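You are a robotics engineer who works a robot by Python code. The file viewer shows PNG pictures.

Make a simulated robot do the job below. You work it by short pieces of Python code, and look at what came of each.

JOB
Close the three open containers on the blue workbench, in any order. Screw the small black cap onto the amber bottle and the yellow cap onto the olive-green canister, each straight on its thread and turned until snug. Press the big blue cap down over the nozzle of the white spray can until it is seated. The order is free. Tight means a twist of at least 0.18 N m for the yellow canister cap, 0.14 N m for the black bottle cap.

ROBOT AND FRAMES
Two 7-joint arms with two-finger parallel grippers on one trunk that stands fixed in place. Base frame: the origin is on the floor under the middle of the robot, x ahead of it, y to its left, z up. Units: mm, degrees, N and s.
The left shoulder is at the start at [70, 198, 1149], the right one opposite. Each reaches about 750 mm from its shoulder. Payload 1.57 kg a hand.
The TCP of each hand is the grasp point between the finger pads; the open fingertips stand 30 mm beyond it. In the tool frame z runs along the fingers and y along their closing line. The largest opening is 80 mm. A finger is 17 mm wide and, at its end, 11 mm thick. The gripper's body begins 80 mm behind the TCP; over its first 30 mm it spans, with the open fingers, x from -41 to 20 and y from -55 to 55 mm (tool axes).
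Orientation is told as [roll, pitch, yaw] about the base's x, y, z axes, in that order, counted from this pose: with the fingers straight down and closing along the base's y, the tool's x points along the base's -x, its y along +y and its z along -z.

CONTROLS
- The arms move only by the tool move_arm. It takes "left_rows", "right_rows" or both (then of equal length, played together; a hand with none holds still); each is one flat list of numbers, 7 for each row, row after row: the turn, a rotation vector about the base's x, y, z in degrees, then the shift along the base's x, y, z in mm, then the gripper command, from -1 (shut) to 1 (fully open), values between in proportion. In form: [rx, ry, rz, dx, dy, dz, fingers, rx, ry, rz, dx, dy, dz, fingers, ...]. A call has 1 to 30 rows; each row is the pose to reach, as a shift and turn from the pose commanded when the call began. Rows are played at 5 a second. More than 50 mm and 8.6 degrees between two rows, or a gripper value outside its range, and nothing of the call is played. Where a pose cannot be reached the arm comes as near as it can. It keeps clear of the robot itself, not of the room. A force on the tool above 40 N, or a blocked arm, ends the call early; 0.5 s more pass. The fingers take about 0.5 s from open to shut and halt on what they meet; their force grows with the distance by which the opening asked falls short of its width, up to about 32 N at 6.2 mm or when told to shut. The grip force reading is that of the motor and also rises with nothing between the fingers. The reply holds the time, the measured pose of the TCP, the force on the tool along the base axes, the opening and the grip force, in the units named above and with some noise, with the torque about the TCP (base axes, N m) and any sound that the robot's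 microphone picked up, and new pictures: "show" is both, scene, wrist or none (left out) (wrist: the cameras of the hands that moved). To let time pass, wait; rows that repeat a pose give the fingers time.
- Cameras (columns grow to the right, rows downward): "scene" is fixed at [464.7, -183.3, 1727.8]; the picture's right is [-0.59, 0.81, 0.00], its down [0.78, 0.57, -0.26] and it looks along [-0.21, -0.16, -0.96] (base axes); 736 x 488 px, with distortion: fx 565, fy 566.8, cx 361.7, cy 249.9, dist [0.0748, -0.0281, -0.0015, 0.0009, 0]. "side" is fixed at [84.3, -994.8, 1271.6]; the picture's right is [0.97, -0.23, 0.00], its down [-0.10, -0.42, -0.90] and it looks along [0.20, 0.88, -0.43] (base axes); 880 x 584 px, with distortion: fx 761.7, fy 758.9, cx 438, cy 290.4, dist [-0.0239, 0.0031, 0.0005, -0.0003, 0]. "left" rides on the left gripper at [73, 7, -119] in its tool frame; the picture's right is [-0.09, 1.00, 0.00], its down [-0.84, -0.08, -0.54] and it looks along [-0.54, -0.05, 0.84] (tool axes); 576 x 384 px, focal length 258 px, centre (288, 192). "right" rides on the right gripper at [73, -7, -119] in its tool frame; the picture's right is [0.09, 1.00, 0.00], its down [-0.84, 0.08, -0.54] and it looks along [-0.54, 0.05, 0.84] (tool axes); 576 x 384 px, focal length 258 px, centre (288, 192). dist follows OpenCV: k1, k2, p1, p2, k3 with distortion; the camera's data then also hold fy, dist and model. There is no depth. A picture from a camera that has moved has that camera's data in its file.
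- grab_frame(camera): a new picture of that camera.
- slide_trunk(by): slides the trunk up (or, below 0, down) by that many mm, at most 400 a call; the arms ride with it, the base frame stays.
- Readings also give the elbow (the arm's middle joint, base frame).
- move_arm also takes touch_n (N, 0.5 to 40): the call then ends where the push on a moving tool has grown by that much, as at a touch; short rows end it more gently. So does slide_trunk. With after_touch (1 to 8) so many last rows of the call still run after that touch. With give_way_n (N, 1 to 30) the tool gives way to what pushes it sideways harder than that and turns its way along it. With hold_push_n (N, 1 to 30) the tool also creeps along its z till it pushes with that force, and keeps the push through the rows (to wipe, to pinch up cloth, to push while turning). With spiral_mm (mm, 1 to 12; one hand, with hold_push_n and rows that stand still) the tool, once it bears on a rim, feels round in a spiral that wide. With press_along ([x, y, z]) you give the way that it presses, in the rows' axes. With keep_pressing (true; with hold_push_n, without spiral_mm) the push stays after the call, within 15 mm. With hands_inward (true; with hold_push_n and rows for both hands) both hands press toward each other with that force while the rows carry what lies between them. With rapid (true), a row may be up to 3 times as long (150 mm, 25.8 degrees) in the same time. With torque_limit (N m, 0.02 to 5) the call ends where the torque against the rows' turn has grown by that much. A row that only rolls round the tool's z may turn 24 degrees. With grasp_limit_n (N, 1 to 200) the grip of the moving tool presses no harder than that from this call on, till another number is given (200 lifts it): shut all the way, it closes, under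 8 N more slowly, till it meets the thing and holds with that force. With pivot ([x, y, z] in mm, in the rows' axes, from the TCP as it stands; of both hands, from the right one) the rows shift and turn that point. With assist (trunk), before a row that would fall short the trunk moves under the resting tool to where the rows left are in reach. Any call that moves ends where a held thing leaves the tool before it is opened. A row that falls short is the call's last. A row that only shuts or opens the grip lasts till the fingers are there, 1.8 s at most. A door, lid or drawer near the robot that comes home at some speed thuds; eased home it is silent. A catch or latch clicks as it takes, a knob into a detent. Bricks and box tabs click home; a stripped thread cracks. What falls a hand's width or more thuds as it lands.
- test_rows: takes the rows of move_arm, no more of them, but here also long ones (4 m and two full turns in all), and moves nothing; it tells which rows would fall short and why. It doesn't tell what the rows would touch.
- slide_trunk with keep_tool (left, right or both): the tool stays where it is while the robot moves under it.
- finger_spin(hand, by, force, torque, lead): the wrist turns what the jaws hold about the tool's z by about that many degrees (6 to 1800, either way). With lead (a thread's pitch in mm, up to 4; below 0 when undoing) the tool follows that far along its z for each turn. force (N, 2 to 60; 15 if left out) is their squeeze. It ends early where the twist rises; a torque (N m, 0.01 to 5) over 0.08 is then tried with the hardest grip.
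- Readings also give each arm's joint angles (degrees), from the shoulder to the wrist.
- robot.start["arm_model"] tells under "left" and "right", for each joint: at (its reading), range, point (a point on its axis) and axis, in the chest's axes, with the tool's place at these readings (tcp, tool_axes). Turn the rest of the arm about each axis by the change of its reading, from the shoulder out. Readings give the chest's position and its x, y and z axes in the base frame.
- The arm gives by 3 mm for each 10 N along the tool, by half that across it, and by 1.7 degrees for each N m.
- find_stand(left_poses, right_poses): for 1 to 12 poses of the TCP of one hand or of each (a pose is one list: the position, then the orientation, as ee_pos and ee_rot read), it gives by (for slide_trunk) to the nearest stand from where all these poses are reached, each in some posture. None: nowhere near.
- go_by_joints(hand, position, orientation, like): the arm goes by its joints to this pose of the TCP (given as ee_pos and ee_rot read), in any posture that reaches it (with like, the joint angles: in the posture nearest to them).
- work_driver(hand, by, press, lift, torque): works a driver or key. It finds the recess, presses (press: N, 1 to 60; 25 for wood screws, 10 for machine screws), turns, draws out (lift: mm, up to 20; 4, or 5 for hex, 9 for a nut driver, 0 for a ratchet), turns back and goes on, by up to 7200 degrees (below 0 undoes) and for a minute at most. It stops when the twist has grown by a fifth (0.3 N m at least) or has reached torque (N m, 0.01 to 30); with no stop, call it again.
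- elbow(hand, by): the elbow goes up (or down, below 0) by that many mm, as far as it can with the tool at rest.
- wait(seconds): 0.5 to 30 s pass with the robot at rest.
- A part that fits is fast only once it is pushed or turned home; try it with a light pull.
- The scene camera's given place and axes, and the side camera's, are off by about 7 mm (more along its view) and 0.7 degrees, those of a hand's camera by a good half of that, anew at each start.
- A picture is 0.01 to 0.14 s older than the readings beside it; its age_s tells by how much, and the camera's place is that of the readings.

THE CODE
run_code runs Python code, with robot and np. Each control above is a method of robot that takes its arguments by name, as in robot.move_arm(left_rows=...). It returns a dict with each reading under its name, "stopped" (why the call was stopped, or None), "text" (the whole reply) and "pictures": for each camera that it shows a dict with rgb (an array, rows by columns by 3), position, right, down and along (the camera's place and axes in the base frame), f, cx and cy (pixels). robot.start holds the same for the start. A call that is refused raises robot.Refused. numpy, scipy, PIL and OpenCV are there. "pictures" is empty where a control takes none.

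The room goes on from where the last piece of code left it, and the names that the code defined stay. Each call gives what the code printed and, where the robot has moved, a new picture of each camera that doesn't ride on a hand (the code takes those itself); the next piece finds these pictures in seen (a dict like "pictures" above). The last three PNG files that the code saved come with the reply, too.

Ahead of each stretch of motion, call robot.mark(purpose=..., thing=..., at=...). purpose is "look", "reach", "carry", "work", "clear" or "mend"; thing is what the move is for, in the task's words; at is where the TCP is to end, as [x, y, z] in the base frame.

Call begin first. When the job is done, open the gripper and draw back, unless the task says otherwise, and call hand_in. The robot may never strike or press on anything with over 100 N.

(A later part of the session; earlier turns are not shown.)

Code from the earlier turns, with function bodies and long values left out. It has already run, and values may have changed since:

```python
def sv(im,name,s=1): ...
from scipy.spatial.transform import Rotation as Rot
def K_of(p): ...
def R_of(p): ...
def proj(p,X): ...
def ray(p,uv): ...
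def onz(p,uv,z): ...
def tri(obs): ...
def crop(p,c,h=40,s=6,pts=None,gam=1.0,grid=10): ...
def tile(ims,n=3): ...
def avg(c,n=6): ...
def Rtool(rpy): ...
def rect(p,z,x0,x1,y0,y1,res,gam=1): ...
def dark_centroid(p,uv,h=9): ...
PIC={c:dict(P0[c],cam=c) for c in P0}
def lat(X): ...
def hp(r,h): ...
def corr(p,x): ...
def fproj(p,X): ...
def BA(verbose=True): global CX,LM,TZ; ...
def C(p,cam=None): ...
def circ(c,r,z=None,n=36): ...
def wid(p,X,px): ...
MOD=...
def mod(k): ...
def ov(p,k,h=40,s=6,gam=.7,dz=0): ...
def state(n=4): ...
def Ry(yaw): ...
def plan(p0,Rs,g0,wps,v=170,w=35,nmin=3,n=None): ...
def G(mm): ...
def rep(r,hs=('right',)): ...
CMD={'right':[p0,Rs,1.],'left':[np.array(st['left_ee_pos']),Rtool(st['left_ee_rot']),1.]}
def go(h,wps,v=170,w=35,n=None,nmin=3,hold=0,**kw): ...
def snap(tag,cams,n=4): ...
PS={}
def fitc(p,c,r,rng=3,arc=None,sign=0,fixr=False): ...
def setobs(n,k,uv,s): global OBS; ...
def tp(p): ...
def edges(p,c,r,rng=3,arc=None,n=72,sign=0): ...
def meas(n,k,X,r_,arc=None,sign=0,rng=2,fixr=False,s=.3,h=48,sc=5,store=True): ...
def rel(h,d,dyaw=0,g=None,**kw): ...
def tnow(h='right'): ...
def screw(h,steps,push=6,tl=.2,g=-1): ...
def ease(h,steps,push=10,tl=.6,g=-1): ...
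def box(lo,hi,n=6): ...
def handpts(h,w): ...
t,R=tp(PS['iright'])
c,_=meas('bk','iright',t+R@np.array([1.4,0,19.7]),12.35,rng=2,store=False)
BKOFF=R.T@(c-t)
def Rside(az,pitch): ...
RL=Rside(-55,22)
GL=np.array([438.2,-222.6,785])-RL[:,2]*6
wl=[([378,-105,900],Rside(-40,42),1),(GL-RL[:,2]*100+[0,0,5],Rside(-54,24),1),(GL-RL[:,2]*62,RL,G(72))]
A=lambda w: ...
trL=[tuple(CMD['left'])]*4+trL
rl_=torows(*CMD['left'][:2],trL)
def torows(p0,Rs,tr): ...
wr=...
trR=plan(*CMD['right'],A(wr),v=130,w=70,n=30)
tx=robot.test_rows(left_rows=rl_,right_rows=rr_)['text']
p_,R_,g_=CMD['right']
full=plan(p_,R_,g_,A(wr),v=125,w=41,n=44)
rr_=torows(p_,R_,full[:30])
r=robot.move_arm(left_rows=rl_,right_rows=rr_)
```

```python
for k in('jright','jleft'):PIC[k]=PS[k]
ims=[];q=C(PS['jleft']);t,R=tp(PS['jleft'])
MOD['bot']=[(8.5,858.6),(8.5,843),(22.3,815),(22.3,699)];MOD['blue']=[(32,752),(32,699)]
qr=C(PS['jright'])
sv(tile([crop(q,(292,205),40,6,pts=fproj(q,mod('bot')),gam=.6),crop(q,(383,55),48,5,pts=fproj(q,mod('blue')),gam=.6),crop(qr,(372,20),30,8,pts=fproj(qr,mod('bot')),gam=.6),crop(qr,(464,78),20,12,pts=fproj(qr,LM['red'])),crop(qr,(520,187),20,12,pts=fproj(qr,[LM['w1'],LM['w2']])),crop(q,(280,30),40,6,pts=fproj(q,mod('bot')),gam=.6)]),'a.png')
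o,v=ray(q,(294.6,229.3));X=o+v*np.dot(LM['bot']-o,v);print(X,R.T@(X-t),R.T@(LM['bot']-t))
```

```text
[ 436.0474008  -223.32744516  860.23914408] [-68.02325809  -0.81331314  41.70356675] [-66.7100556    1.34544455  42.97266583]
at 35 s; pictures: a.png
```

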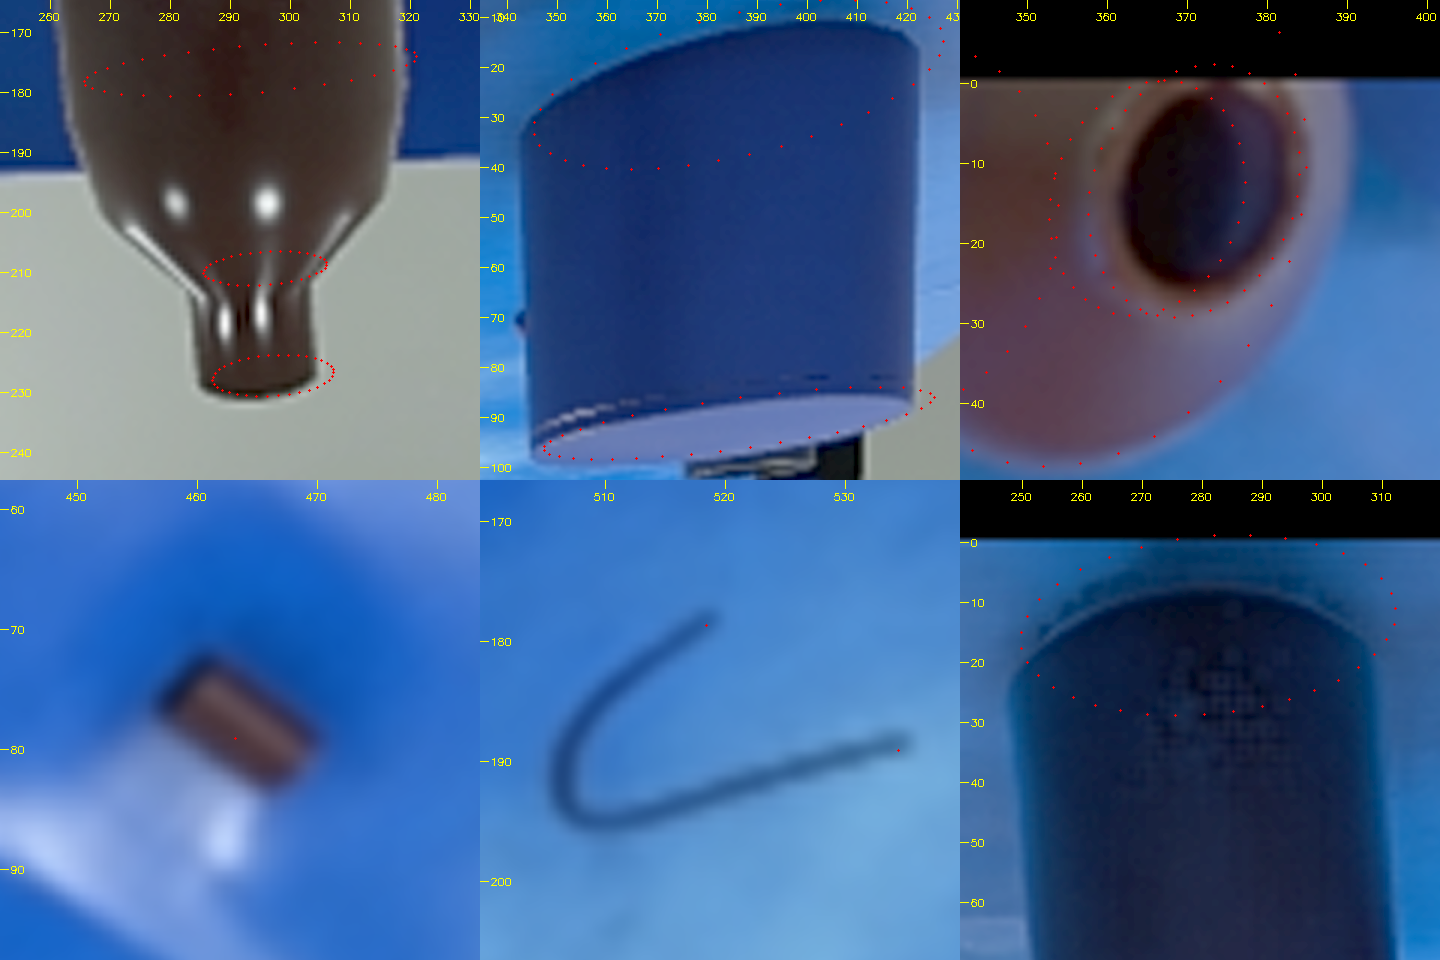

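```python
setobs('red','jright',(463.4,77.8),.6);setobs('w2','jright',(519,178),.6);setobs('w1','jright',(535.3,188.3),.6);setobs('bot','jright',(372.2,13.7),.6);setobs('bot','jleft',(294.7,228.3),.6);setobs('blue','jleft',(382.3,93),.7)
t,R=tp(PS['jleft']);dL=np.array([436.3,-223.6,800])-14*RL[:,2]-t;print(dL)
pl=CMD['left'][0]
trL=plan(*CMD['left'],[(pl+dL,RL,G(60))],n=10);trL+=[trL[-1]]*5
trR=plan(*CMD['right'],A([([429,-234,929],Ry(332),-1),([439.0,-223.4,908],Ry(360),-1)]),v=125,w=41,n=15)
r=robot.move_arm(left_rows=torows(*CMD['left'][:2],trL),right_rows=torows(*CMD['right'][:2],trR));rep(r,('left','right'));CMD['right']=list(trR[-1]);CMD['left']=list(trL[-1])
t2,R2=tnow('left');off=R2.T@(np.array([436.3,-223.6,800])-t2);print(off)
snap('k',['left'])
if r['stopped'] is None and abs(off[1])<2.5:
    robot.mark(purpose='reach',thing='amber bottle',at=[float(x) for x in t2])
    r=robot.move_arm(left_rows=[0,0,0,0,0,0,-1],grasp_limit_n=24);CMD['left'][2]=-1;rep(r,('left','right'))
snap('l',['right','left','side','scene']);sv(PS['lright']['rgb'],'a.png',2);sv(PS['lleft']['rgb'],'b.png',2)
sv(tile([crop(PS['lside'],(583,300),40,6,gam=.6),crop(PS['lright'],(298,155),40,6,gam=.6),crop(PS['lleft'],(295,265),40,6,gam=.6)]),'c.png')
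```

```text
[ 28.7207998  -42.61682544  -7.3435087 ]
t 38.3 stopped None
left [429.2, -212.2, 804.2] [-0.1, -67.9, -54.9] F [-0.2, -0.1, 0.2] M [0.01, -0.01, 0.0] w 60.2 0.1 q [60.4, 6.6, -118.3, 74.4, -45.6, -28.3, 124.3] el [283.0, 204.4, 1012.5]
right [439.8, -224.8, 908.7] [-0.3, 0.0, 0.3] F [0.1, 0.3, 0.9] M [0.01, 0.02, -0.02] w 23.7 31.8 q [52.6, 54.6, -46.6, 95.2, -110.4, 102.6, -150.0] el [211.5, -387.6, 1067.4]
[-1.21609661 -0.0156228  12.56808705]
t 39.6 stopped None
left [428.8, -211.4, 805.7] [-0.4, -68.1, -54.6] F [-0.3, -0.8, 0.9] M [-0.02, 0.02, -0.04] w 45.0 22.5 q [61.4, 6.4, -119.3, 74.7, -45.7, -28.7, 125.7] el [284.8, 203.8, 1017.7]
right [439.8, -224.8, 908.8] [-0.3, 0.0, 0.2] F [0.2, 0.2, 0.1] M [0.02, 0.0, -0.01] w 23.7 31.9 q [52.6, 54.6, -46.6, 95.2, -110.4, 102.7, -149.9] el [211.5, -392.2, 1068.2]
at 40 s; pictures: scene, side, a.png, b.png, c.png
```

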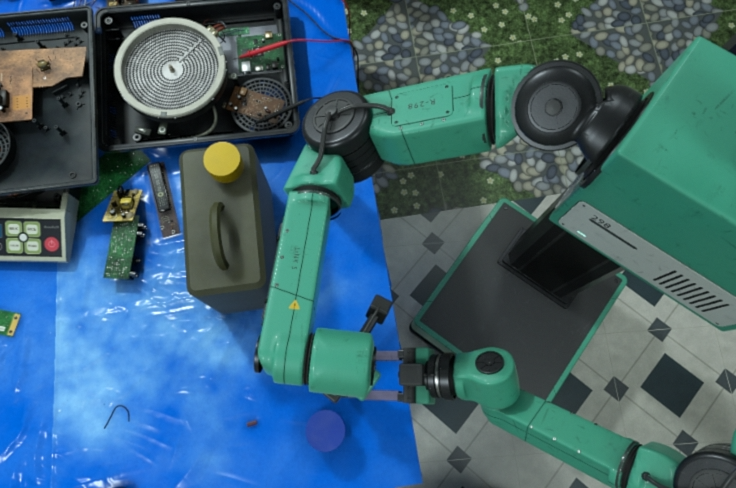

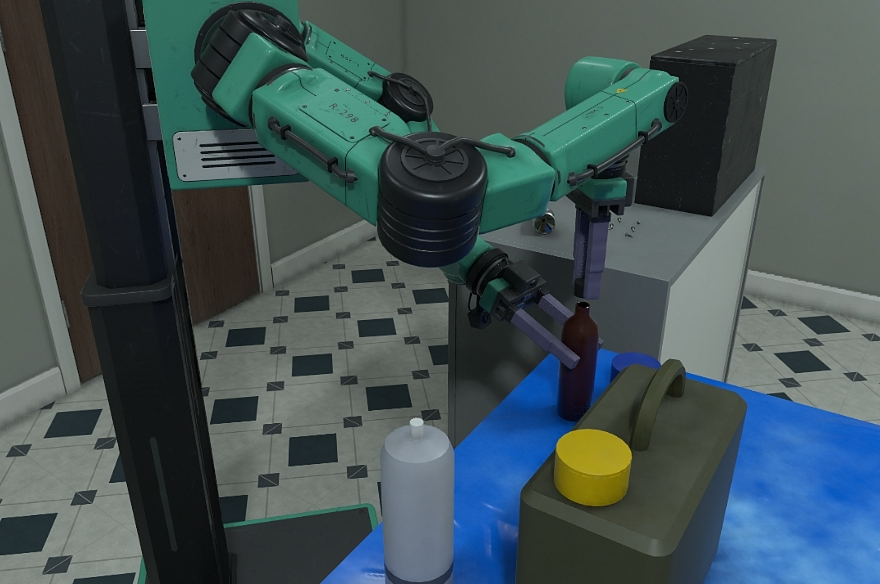

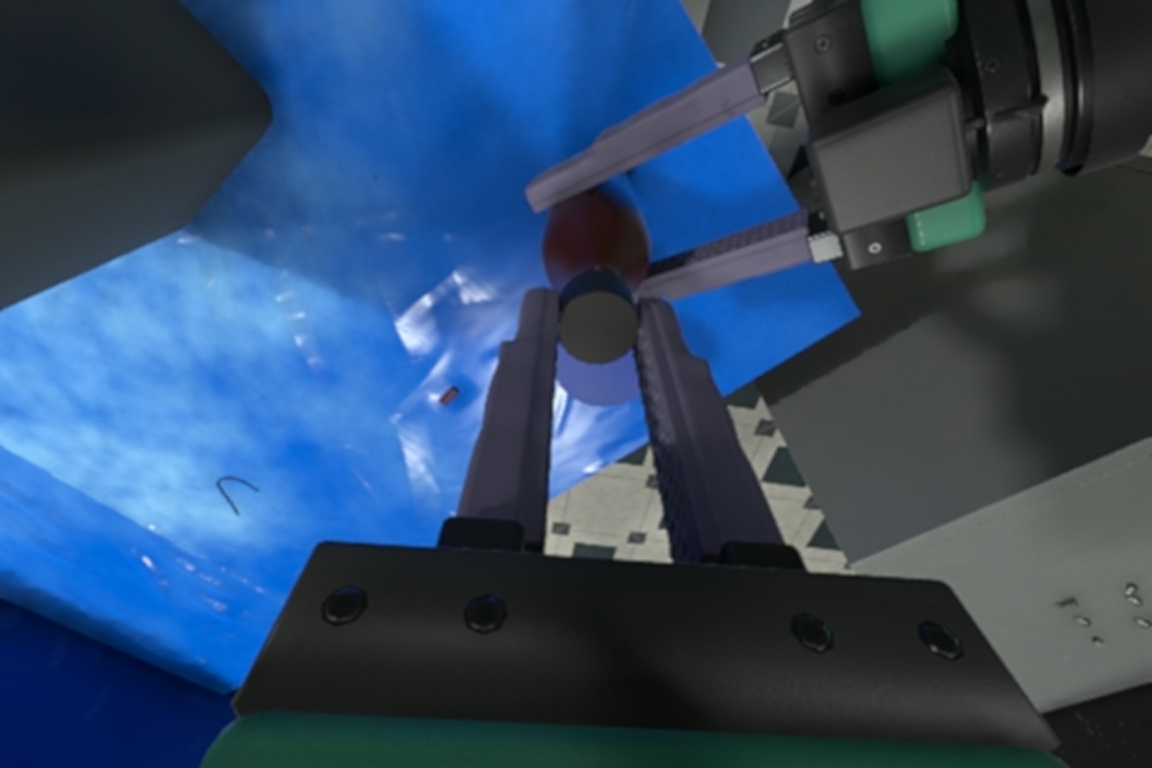

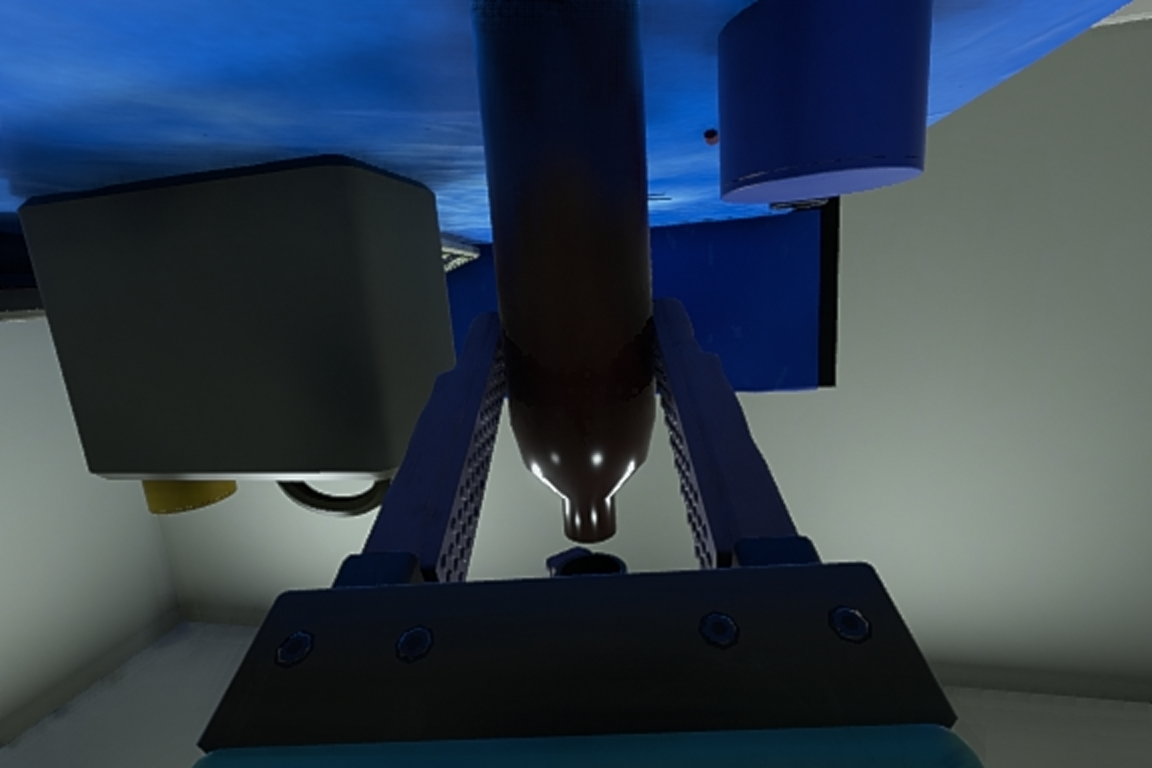

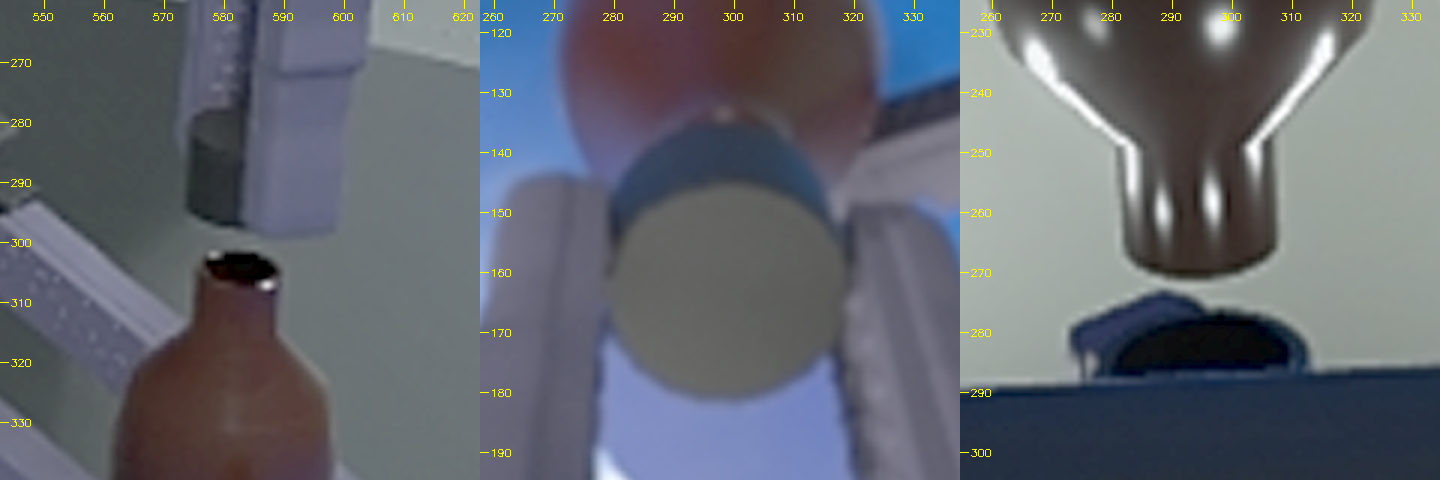

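```python
robot.mark(purpose='carry',thing='small black cap',at=[439,-222.5,885])
t0,R_=tnow();print(t0,R_[:,2])
r=rel('right',[-.3,1.8,-9],v=30);print(tnow()[0]-t0,tnow()[1][:,2])
snap('m',['right','left','side'])
def vline(q,X): return fproj(q,np.array([X+[0,0,z] for z in np.arange(-40,45,2.)]))
ql=C(PS['mleft']);o,v=ray(ql,(294.7,266));XL=o+v*np.dot(LM['bot']-o,v)
qs=C(PS['mside']);o,v=ray(qs,(582.5,304.3));XS=o+v*np.dot(LM['bot']-o,v)
def guides(q,X):
    s=np.cross(X-q['position'],[0,0,1]);s/=np.linalg.norm(s);return np.vstack([vline(q,X+s*a) for a in(-12.3,-8.5,8.5,12.3)])
sv(tile([crop(qs,(583,300),25,14,gam=.6,pts=guides(qs,XS)),crop(ql,(295,270),25,14,gam=.5,pts=guides(ql,XL))],2),'c.png')
```

```text
[ 437.96688093 -223.79882485  908.09010822] [-9.43088560e-04 -5.95556260e-03 -9.99981821e-01]
t 40.9 stopped None
right [438.1, -222.3, 898.9] [-0.3, 0.0, 0.2] F [-0.1, -0.9, -0.3] M [-0.01, 0.01, 0.02] w 23.7 32.0 q [51.8, 54.4, -47.2, 94.9, -111.0, 101.4, -149.8] el [209.0, -388.6, 1065.3]
[-0.64890683  3.21311119 -9.81237504] [-0.00384433 -0.00602867 -0.99997444]
at 41 s; pictures: scene, side, c.png
```

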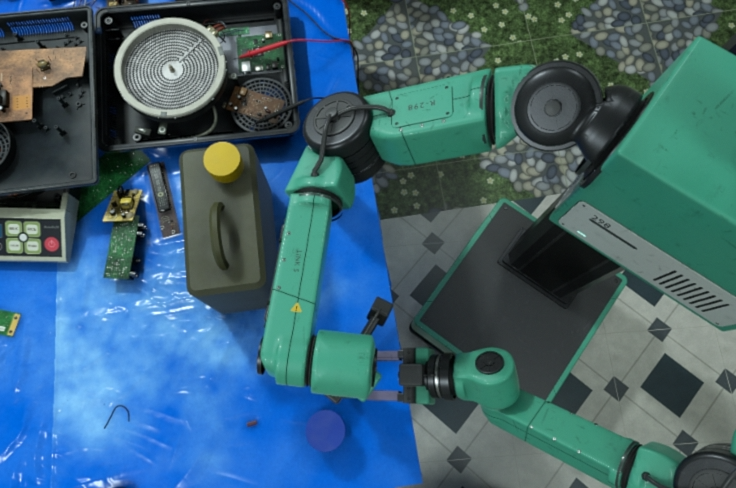

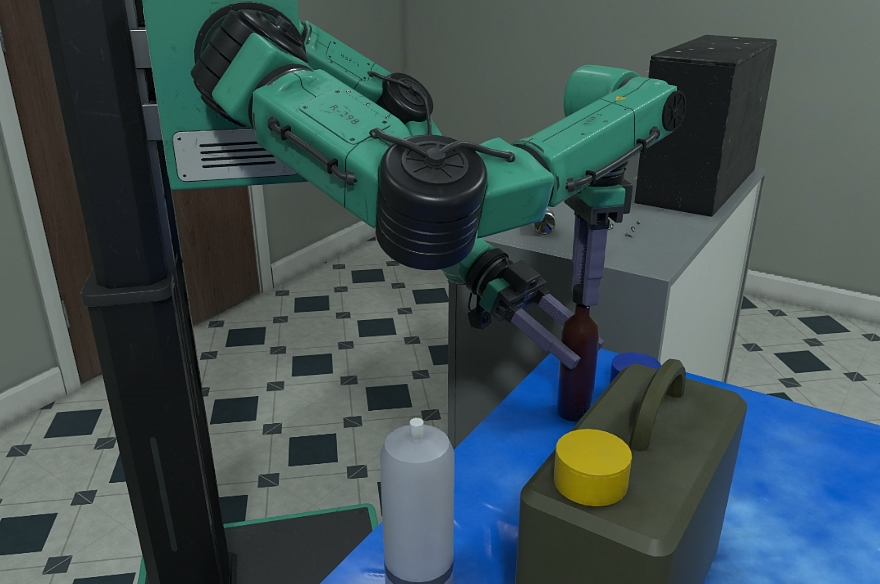

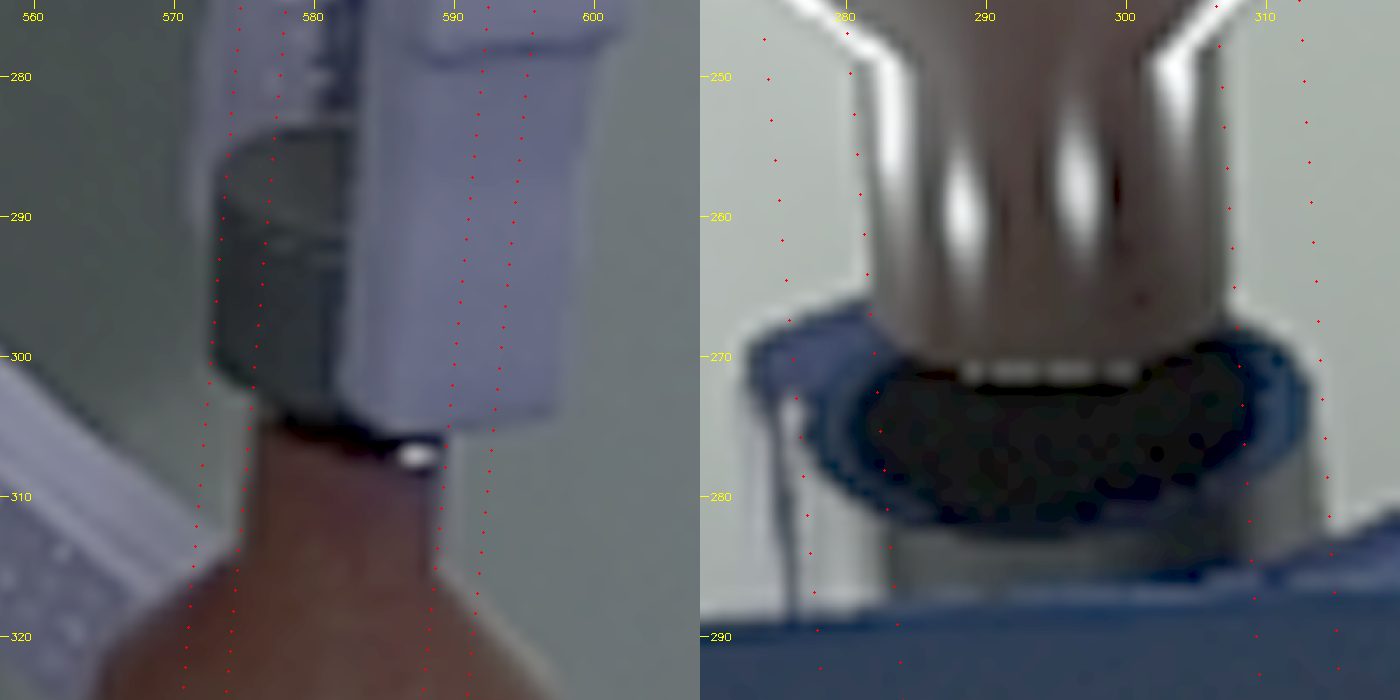

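```python
t0=tnow()[0]
r=rel('right',[.4,0,-20],v=11,touch_n=4);print(tnow()[0]-t0);rep(r,('left',))
def view(tag):
    snap(tag,['right','left','side'])
    sv(tile([crop(C(PS[tag+'side']),(583,305),24,10,gam=.6,pts=guides(qs,XS)),crop(C(PS[tag+'left']),(295,262),30,8,gam=.5,pts=guides(ql,XL)),crop(PS[tag+'right'],(298,155),40,6,gam=.6)],3),'c.png')
view('n')
```

```text
t 43.7 stopped stopped in row 11 (right hand): the force on the tool changed by as much as was asked; the commanded pose now lies on the row's line, as far along as the tool got
right [439.2, -222.3, 882.7] [0.0, 0.0, 0.2] F [-0.2, -0.4, 0.6] M [0.07, 0.01, 0.01] w 24.0 32.5 q [50.1, 54.5, -47.9, 94.3, -111.6, 98.8, -150.3] el [205.4, -391.1, 1061.2]
[  0.79920587  -0.30112892 -15.17109866]
t 43.7 stopped stopped in row 11 (right hand): the force on the tool changed by as much as was asked; the commanded pose now lies on the row's line, as far along as the tool got
left [428.6, -211.7, 805.8] [-1.6, -68.2, -53.4] F [1.0, 1.0, 0.5] M [-0.04, 0.01, 0.05] w 44.5 21.6 q [61.0, 6.6, -118.9, 74.4, -46.5, -28.5, 126.4] el [283.5, 202.1, 1017.9]
at 44 s; pictures: scene, side, c.png
```

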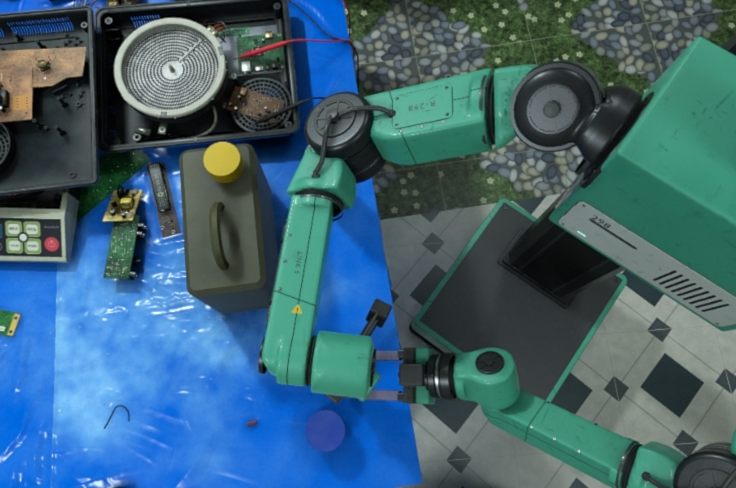

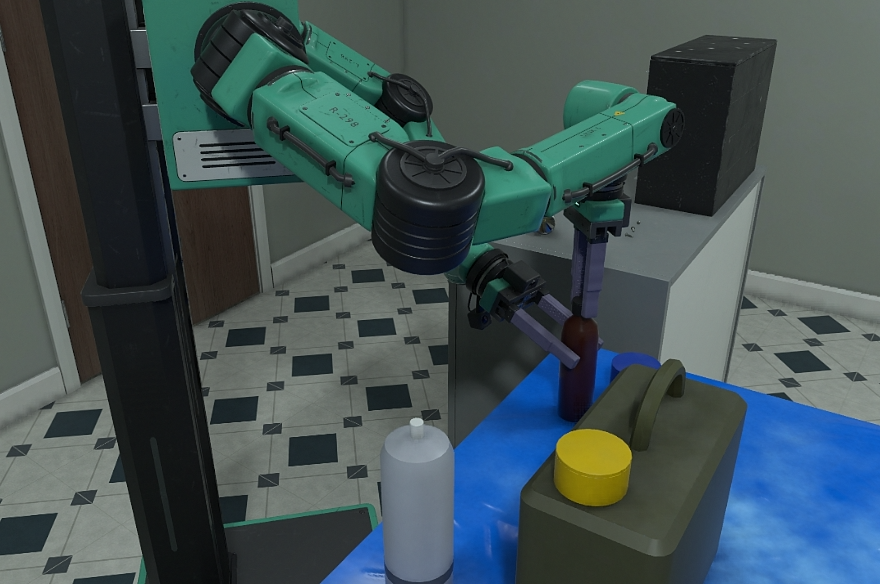

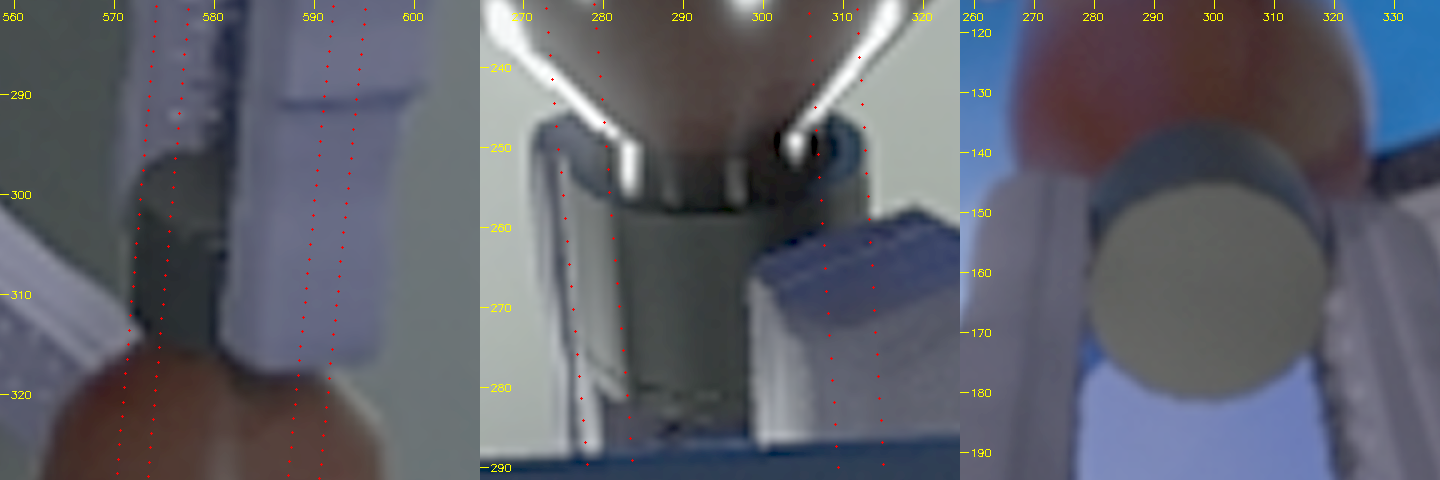

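```python
def screw2(steps,off,push=5,tl=.12,keep=False):
    t,R=tnow();o=R@np.array(off);rows=[]
    for a in np.cumsum(steps):
        d=o-Rot.from_euler('z',-a,degrees=True).apply(o);rows+=[0,0,-float(a),round(float(d[0]),2),round(float(d[1]),2),0,-1]
    kw={'keep_pressing':True} if keep else {}
    r=robot.move_arm(right_rows=rows,torque_limit=tl,hold_push_n=push,**kw);rep(r,('left','right'))
    print([l for l in r['text'].split('\n') if not l.startswith(('left_','right_','chest','trunk','clock')) or 'mean' in l]);print(tnow()[0]);return r
robot.mark(purpose='work',thing='small black cap',at=[438,-222,881])
r=screw2([4,7]+[8.4]*28,[1.3,0,0],push=5,tl=.12)
view('o')
```

```text
t 50.1 stopped None
left [428.7, -211.5, 805.5] [-0.7, -68.0, -54.5] F [0.2, -0.3, 0.9] M [0.16, -0.02, -0.03] w 44.5 21.8 q [61.3, 6.4, -119.2, 74.4, -45.8, -28.4, 125.8] el [283.7, 203.5, 1018.2]
right [436.9, -221.6, 879.3] [0.4, 0.4, 114.1] F [-1.7, -0.9, 5.2] M [-0.19, 0.2, 0.08] w 24.0 31.5 q [35.8, 44.7, -26.8, 96.2, -125.7, 109.3, 90.4] el [201.2, -363.7, 1012.7]
["right joints allow a turn about the tool's z of: [80.0, -270.0]"]
[ 434.75754617 -220.46086222  879.48167079]
at 50 s; pictures: scene, side, c.png
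```

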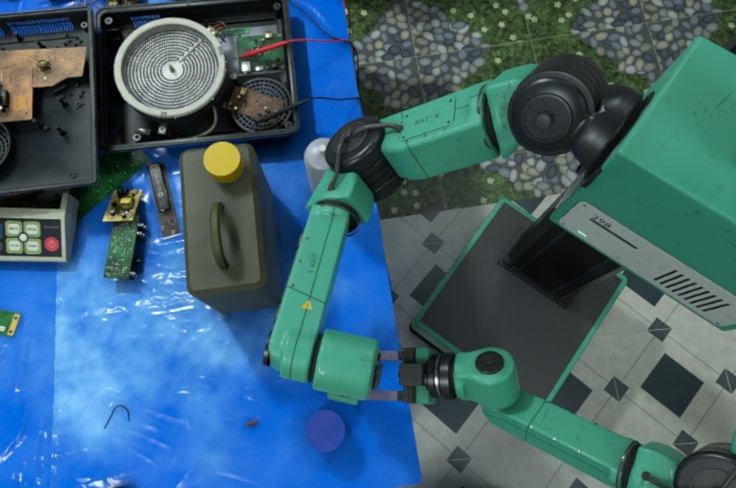

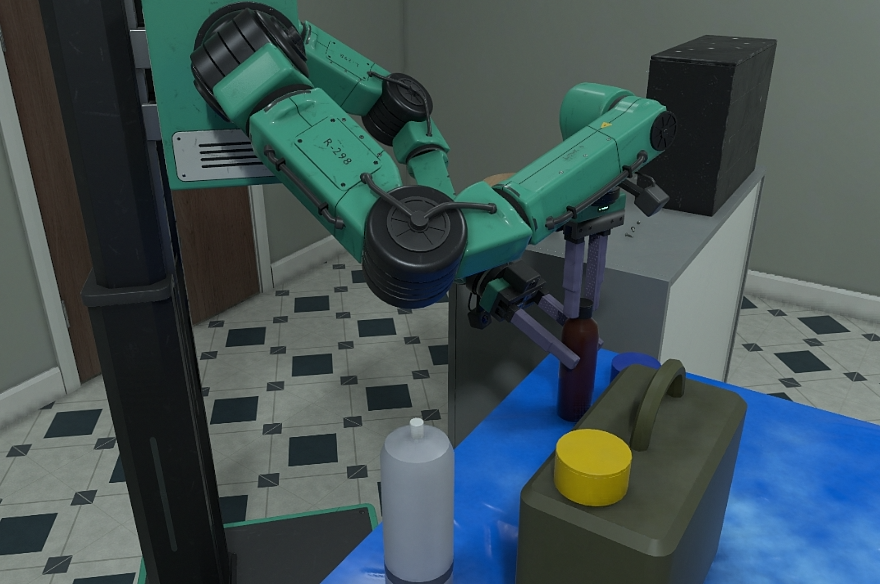

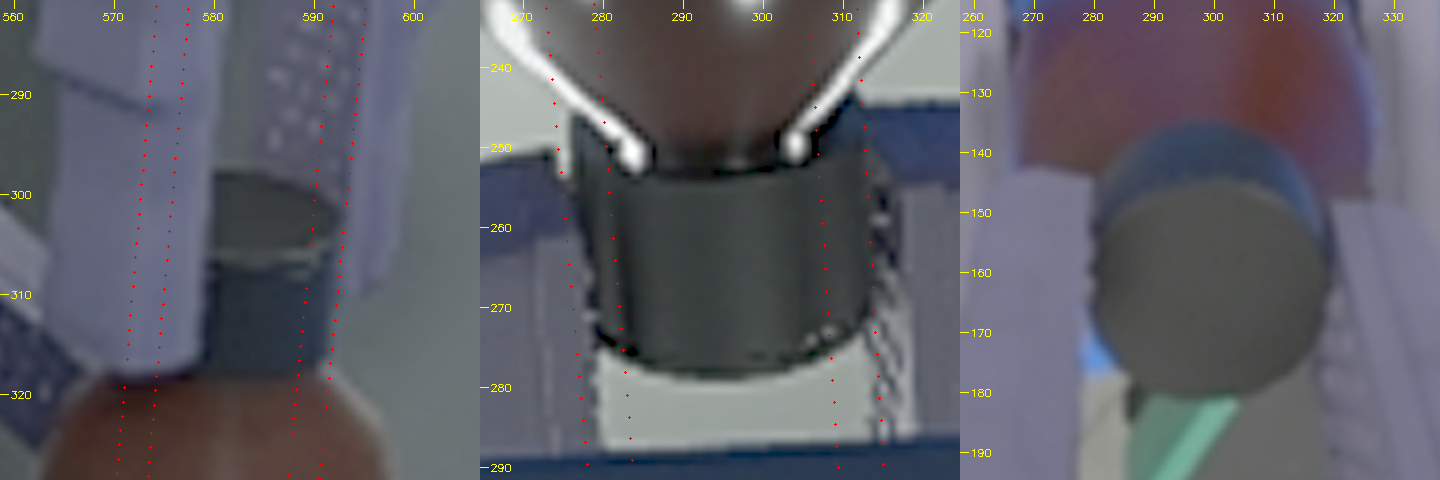

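```python
r=screw2([1.5]+[2.5]*20,[1.0,0,0],push=4,tl=.15,keep=True)
view('p')
```

```text
t 52.7 stopped stopped in row 7 (right hand): the torque grew by the amount asked; the commanded pose is now the measured one
left [429.2, -211.7, 805.6] [-0.1, -67.9, -55.2] F [-0.5, -0.1, 0.2] M [0.05, -0.05, -0.01] w 44.5 21.7 q [61.4, 6.5, -119.2, 74.5, -45.9, -28.2, 125.7] el [285.3, 200.6, 1018.3]
right [437.9, -222.1, 879.8] [0.5, 0.1, 98.6] F [1.3, 0.3, 0.6] M [-0.03, 0.06, -0.03] w 24.0 31.9 q [35.0, 43.3, -24.9, 95.9, -127.0, 110.5, 104.8] el [200.9, -361.1, 1007.9]
["right joints allow a turn about the tool's z of: [70.0, -280.0]", 'stopped in row 7 (right hand): the torque grew by the amount asked; the commanded pose is now the measured one']
[ 437.16699704 -219.85753957  878.8750306 ]
at 53 s; pictures: scene, side, c.png
```

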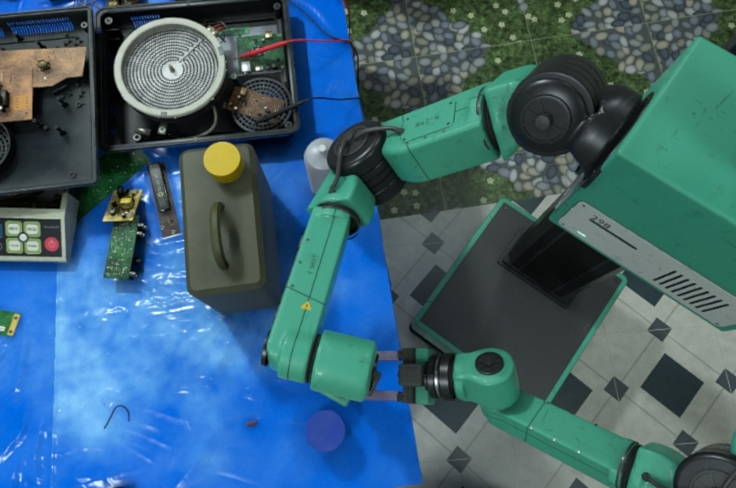

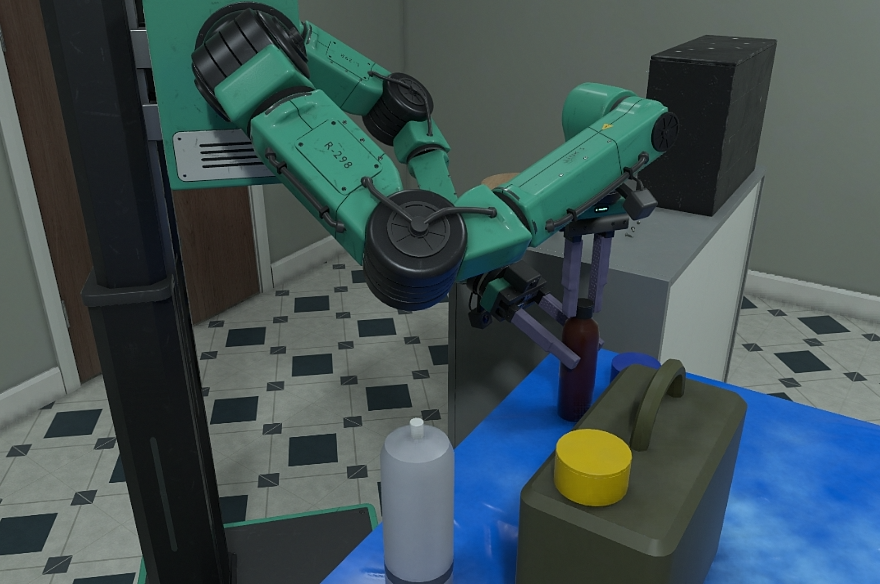

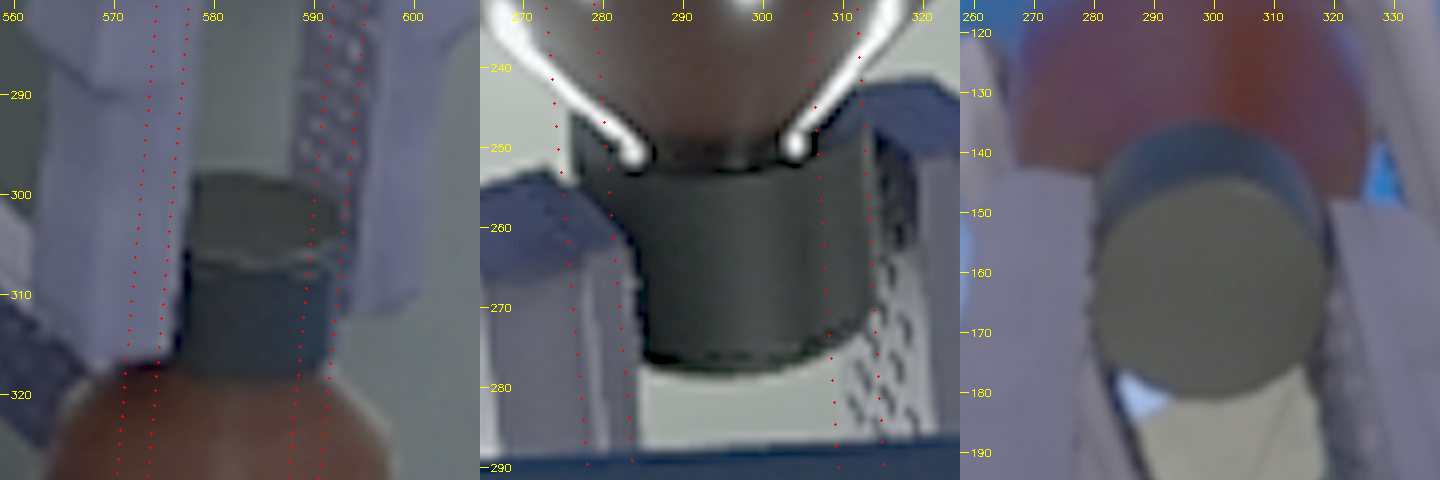

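```python
r=ease('right',[.6,.9,.9,.6,0,0],push=0,tl=.45);rep(r,('left',))
view('q')
```

```text
t 54.4 stopped None
right [437.6, -222.4, 879.8] [0.5, 0.0, 96.0] F [-0.6, -0.6, -0.2] M [-0.06, 0.08, 0.27] w 24.0 32.3 q [37.9, 46.7, -30.1, 95.4, -122.6, 107.3, 109.5] el [202.4, -372.5, 1022.4]
['left_mean force: [1.25, -0.58, 0.04]', 'right_mean force: [-0.73, -0.05, -0.09]', "right joints allow a turn about the tool's z of: [60.0, -280.0]"]
[ 435.91718252 -221.40205813  880.25913628]
t 54.4 stopped None
left [428.8, -211.9, 805.6] [-0.1, -67.9, -55.7] F [1.9, -0.2, 0.0] M [0.09, -0.02, -0.19] w 44.5 21.4 q [61.4, 6.5, -119.1, 74.3, -46.6, -27.6, 126.1] el [283.5, 202.9, 1018.8]
at 54 s; pictures: scene, side, c.png
```

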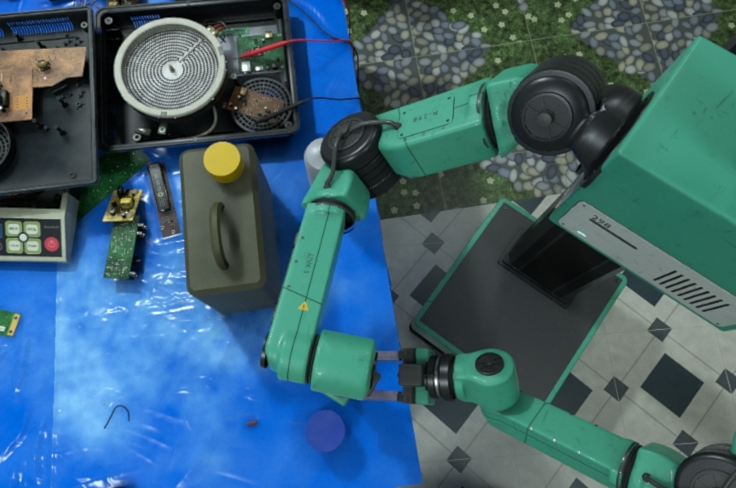

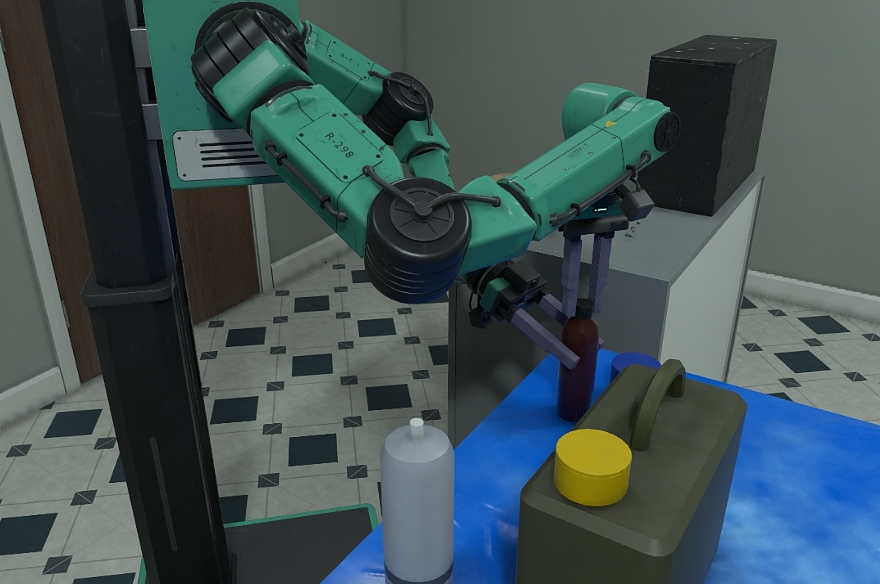

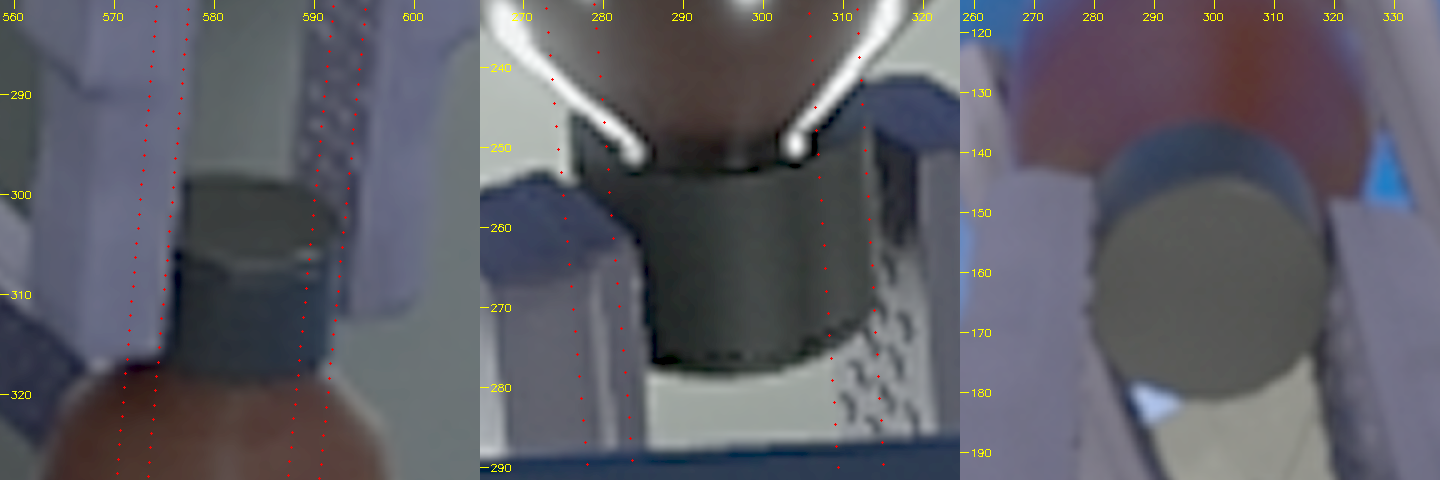

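```python
robot.mark(purpose='clear',thing='small black cap and amber bottle',at=[440,-221,915])
r=robot.move_arm(right_rows=[0,0,0,0,0,0,G(48)]*2,left_rows=[0,0,0,0,0,0,-1]+[0,0,0,0,0,0,G(74)]);rep(r,('left','right'))
t,R=tnow();CMD['right']=[t,R,G(48)];tl_,Rl_=tnow('left');CMD['left']=[tl_,Rl_,G(74)]
trR=plan(*CMD['right'],A([([440,-221,912],Ry(101),G(55)),([490,-212,915],Ry(135),1),([526,-205.5,872],Ry(159),1),([529.5,-205,808],Ry(165),1)]),v=140,w=38)
trL=plan(*CMD['left'],A([(tl_-RL[:,2]*70,RL,G(76)),(tl_-RL[:,2]*150+[0,0,15],RL,1)]),n=len(trR)-3);trL+=[trL[-1]]*3
rl_,rr_=torows(*CMD['left'][:2],trL),torows(*CMD['right'][:2],trR)
tx=robot.test_rows(left_rows=rl_,right_rows=rr_)['text'];print(tx)
if tx.startswith('every') and r['left_gripper_width']>65:
    robot.mark(purpose='reach',thing='big blue cap',at=[529.5,-205,752])
    r=robot.move_arm(left_rows=rl_,right_rows=rr_);rep(r,('left','right'));CMD['right']=list(trR[-1]);CMD['left']=list(trL[-1])
    snap('r',['right','left','side','scene']);sv(PS['rright']['rgb'],'a.png',2);sv(PS['rleft']['rgb'][::-1,::-1],'b.png',2)
    PIC['rright']=PS['rright'];ims=[];c,_=meas('blue','rright',LM['blue'],32,rng=4,sign='col',h=60);t,R=tp(PS['rright']);print(t,c-t,R[:,2]);sv(ims[0],'c.png')
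```

```text
t 55.8 stopped None
left [429.0, -211.8, 805.4] [-0.5, -67.8, -55.0] F [-0.1, -0.4, 0.3] M [0.01, 0.02, -0.01] w 73.8 0.0 q [61.3, 6.4, -119.1, 74.3, -46.0, -28.1, 125.9] el [283.3, 204.4, 1016.6]
right [436.0, -222.0, 878.7] [0.3, 0.5, 96.0] F [1.1, 0.0, -0.5] M [-0.04, -0.01, -0.03] w 47.8 0.0 q [37.9, 46.7, -30.3, 95.9, -122.9, 107.4, 109.9] el [202.4, -372.5, 1022.4]
every row is in reach
t 59.4 stopped None
left [350.0, -98.7, 876.1] [-0.4, -68.1, -54.8] F [-1.6, 0.3, 0.1] M [0.01, 0.02, -0.01] w 79.5 0.0 q [69.4, 36.9, -125.6, 119.8, -42.7, -40.9, 109.5] el [263.7, 330.4, 1059.2]
right [526.9, -204.6, 807.0] [0.0, -0.4, 164.9] F [-0.4, 0.0, 0.5] M [0.02, 0.0, 0.0] w 79.4 0.1 q [56.3, 33.6, -53.4, 58.9, -121.5, 88.7, 31.7] el [260.4, -317.7, 1039.2]
blue rright [ 529.8 -204.7  752.1] 31.92 [296.9 138.2] 0.12
[ 526.01532522 -204.6216739   807.76657148] [  3.76118075  -0.09030176 -55.68191776] [-4.90075989e-03  7.57235040e-04 -9.99987704e-01]
at 59 s; pictures: scene, side, a.png, b.png, c.png
```

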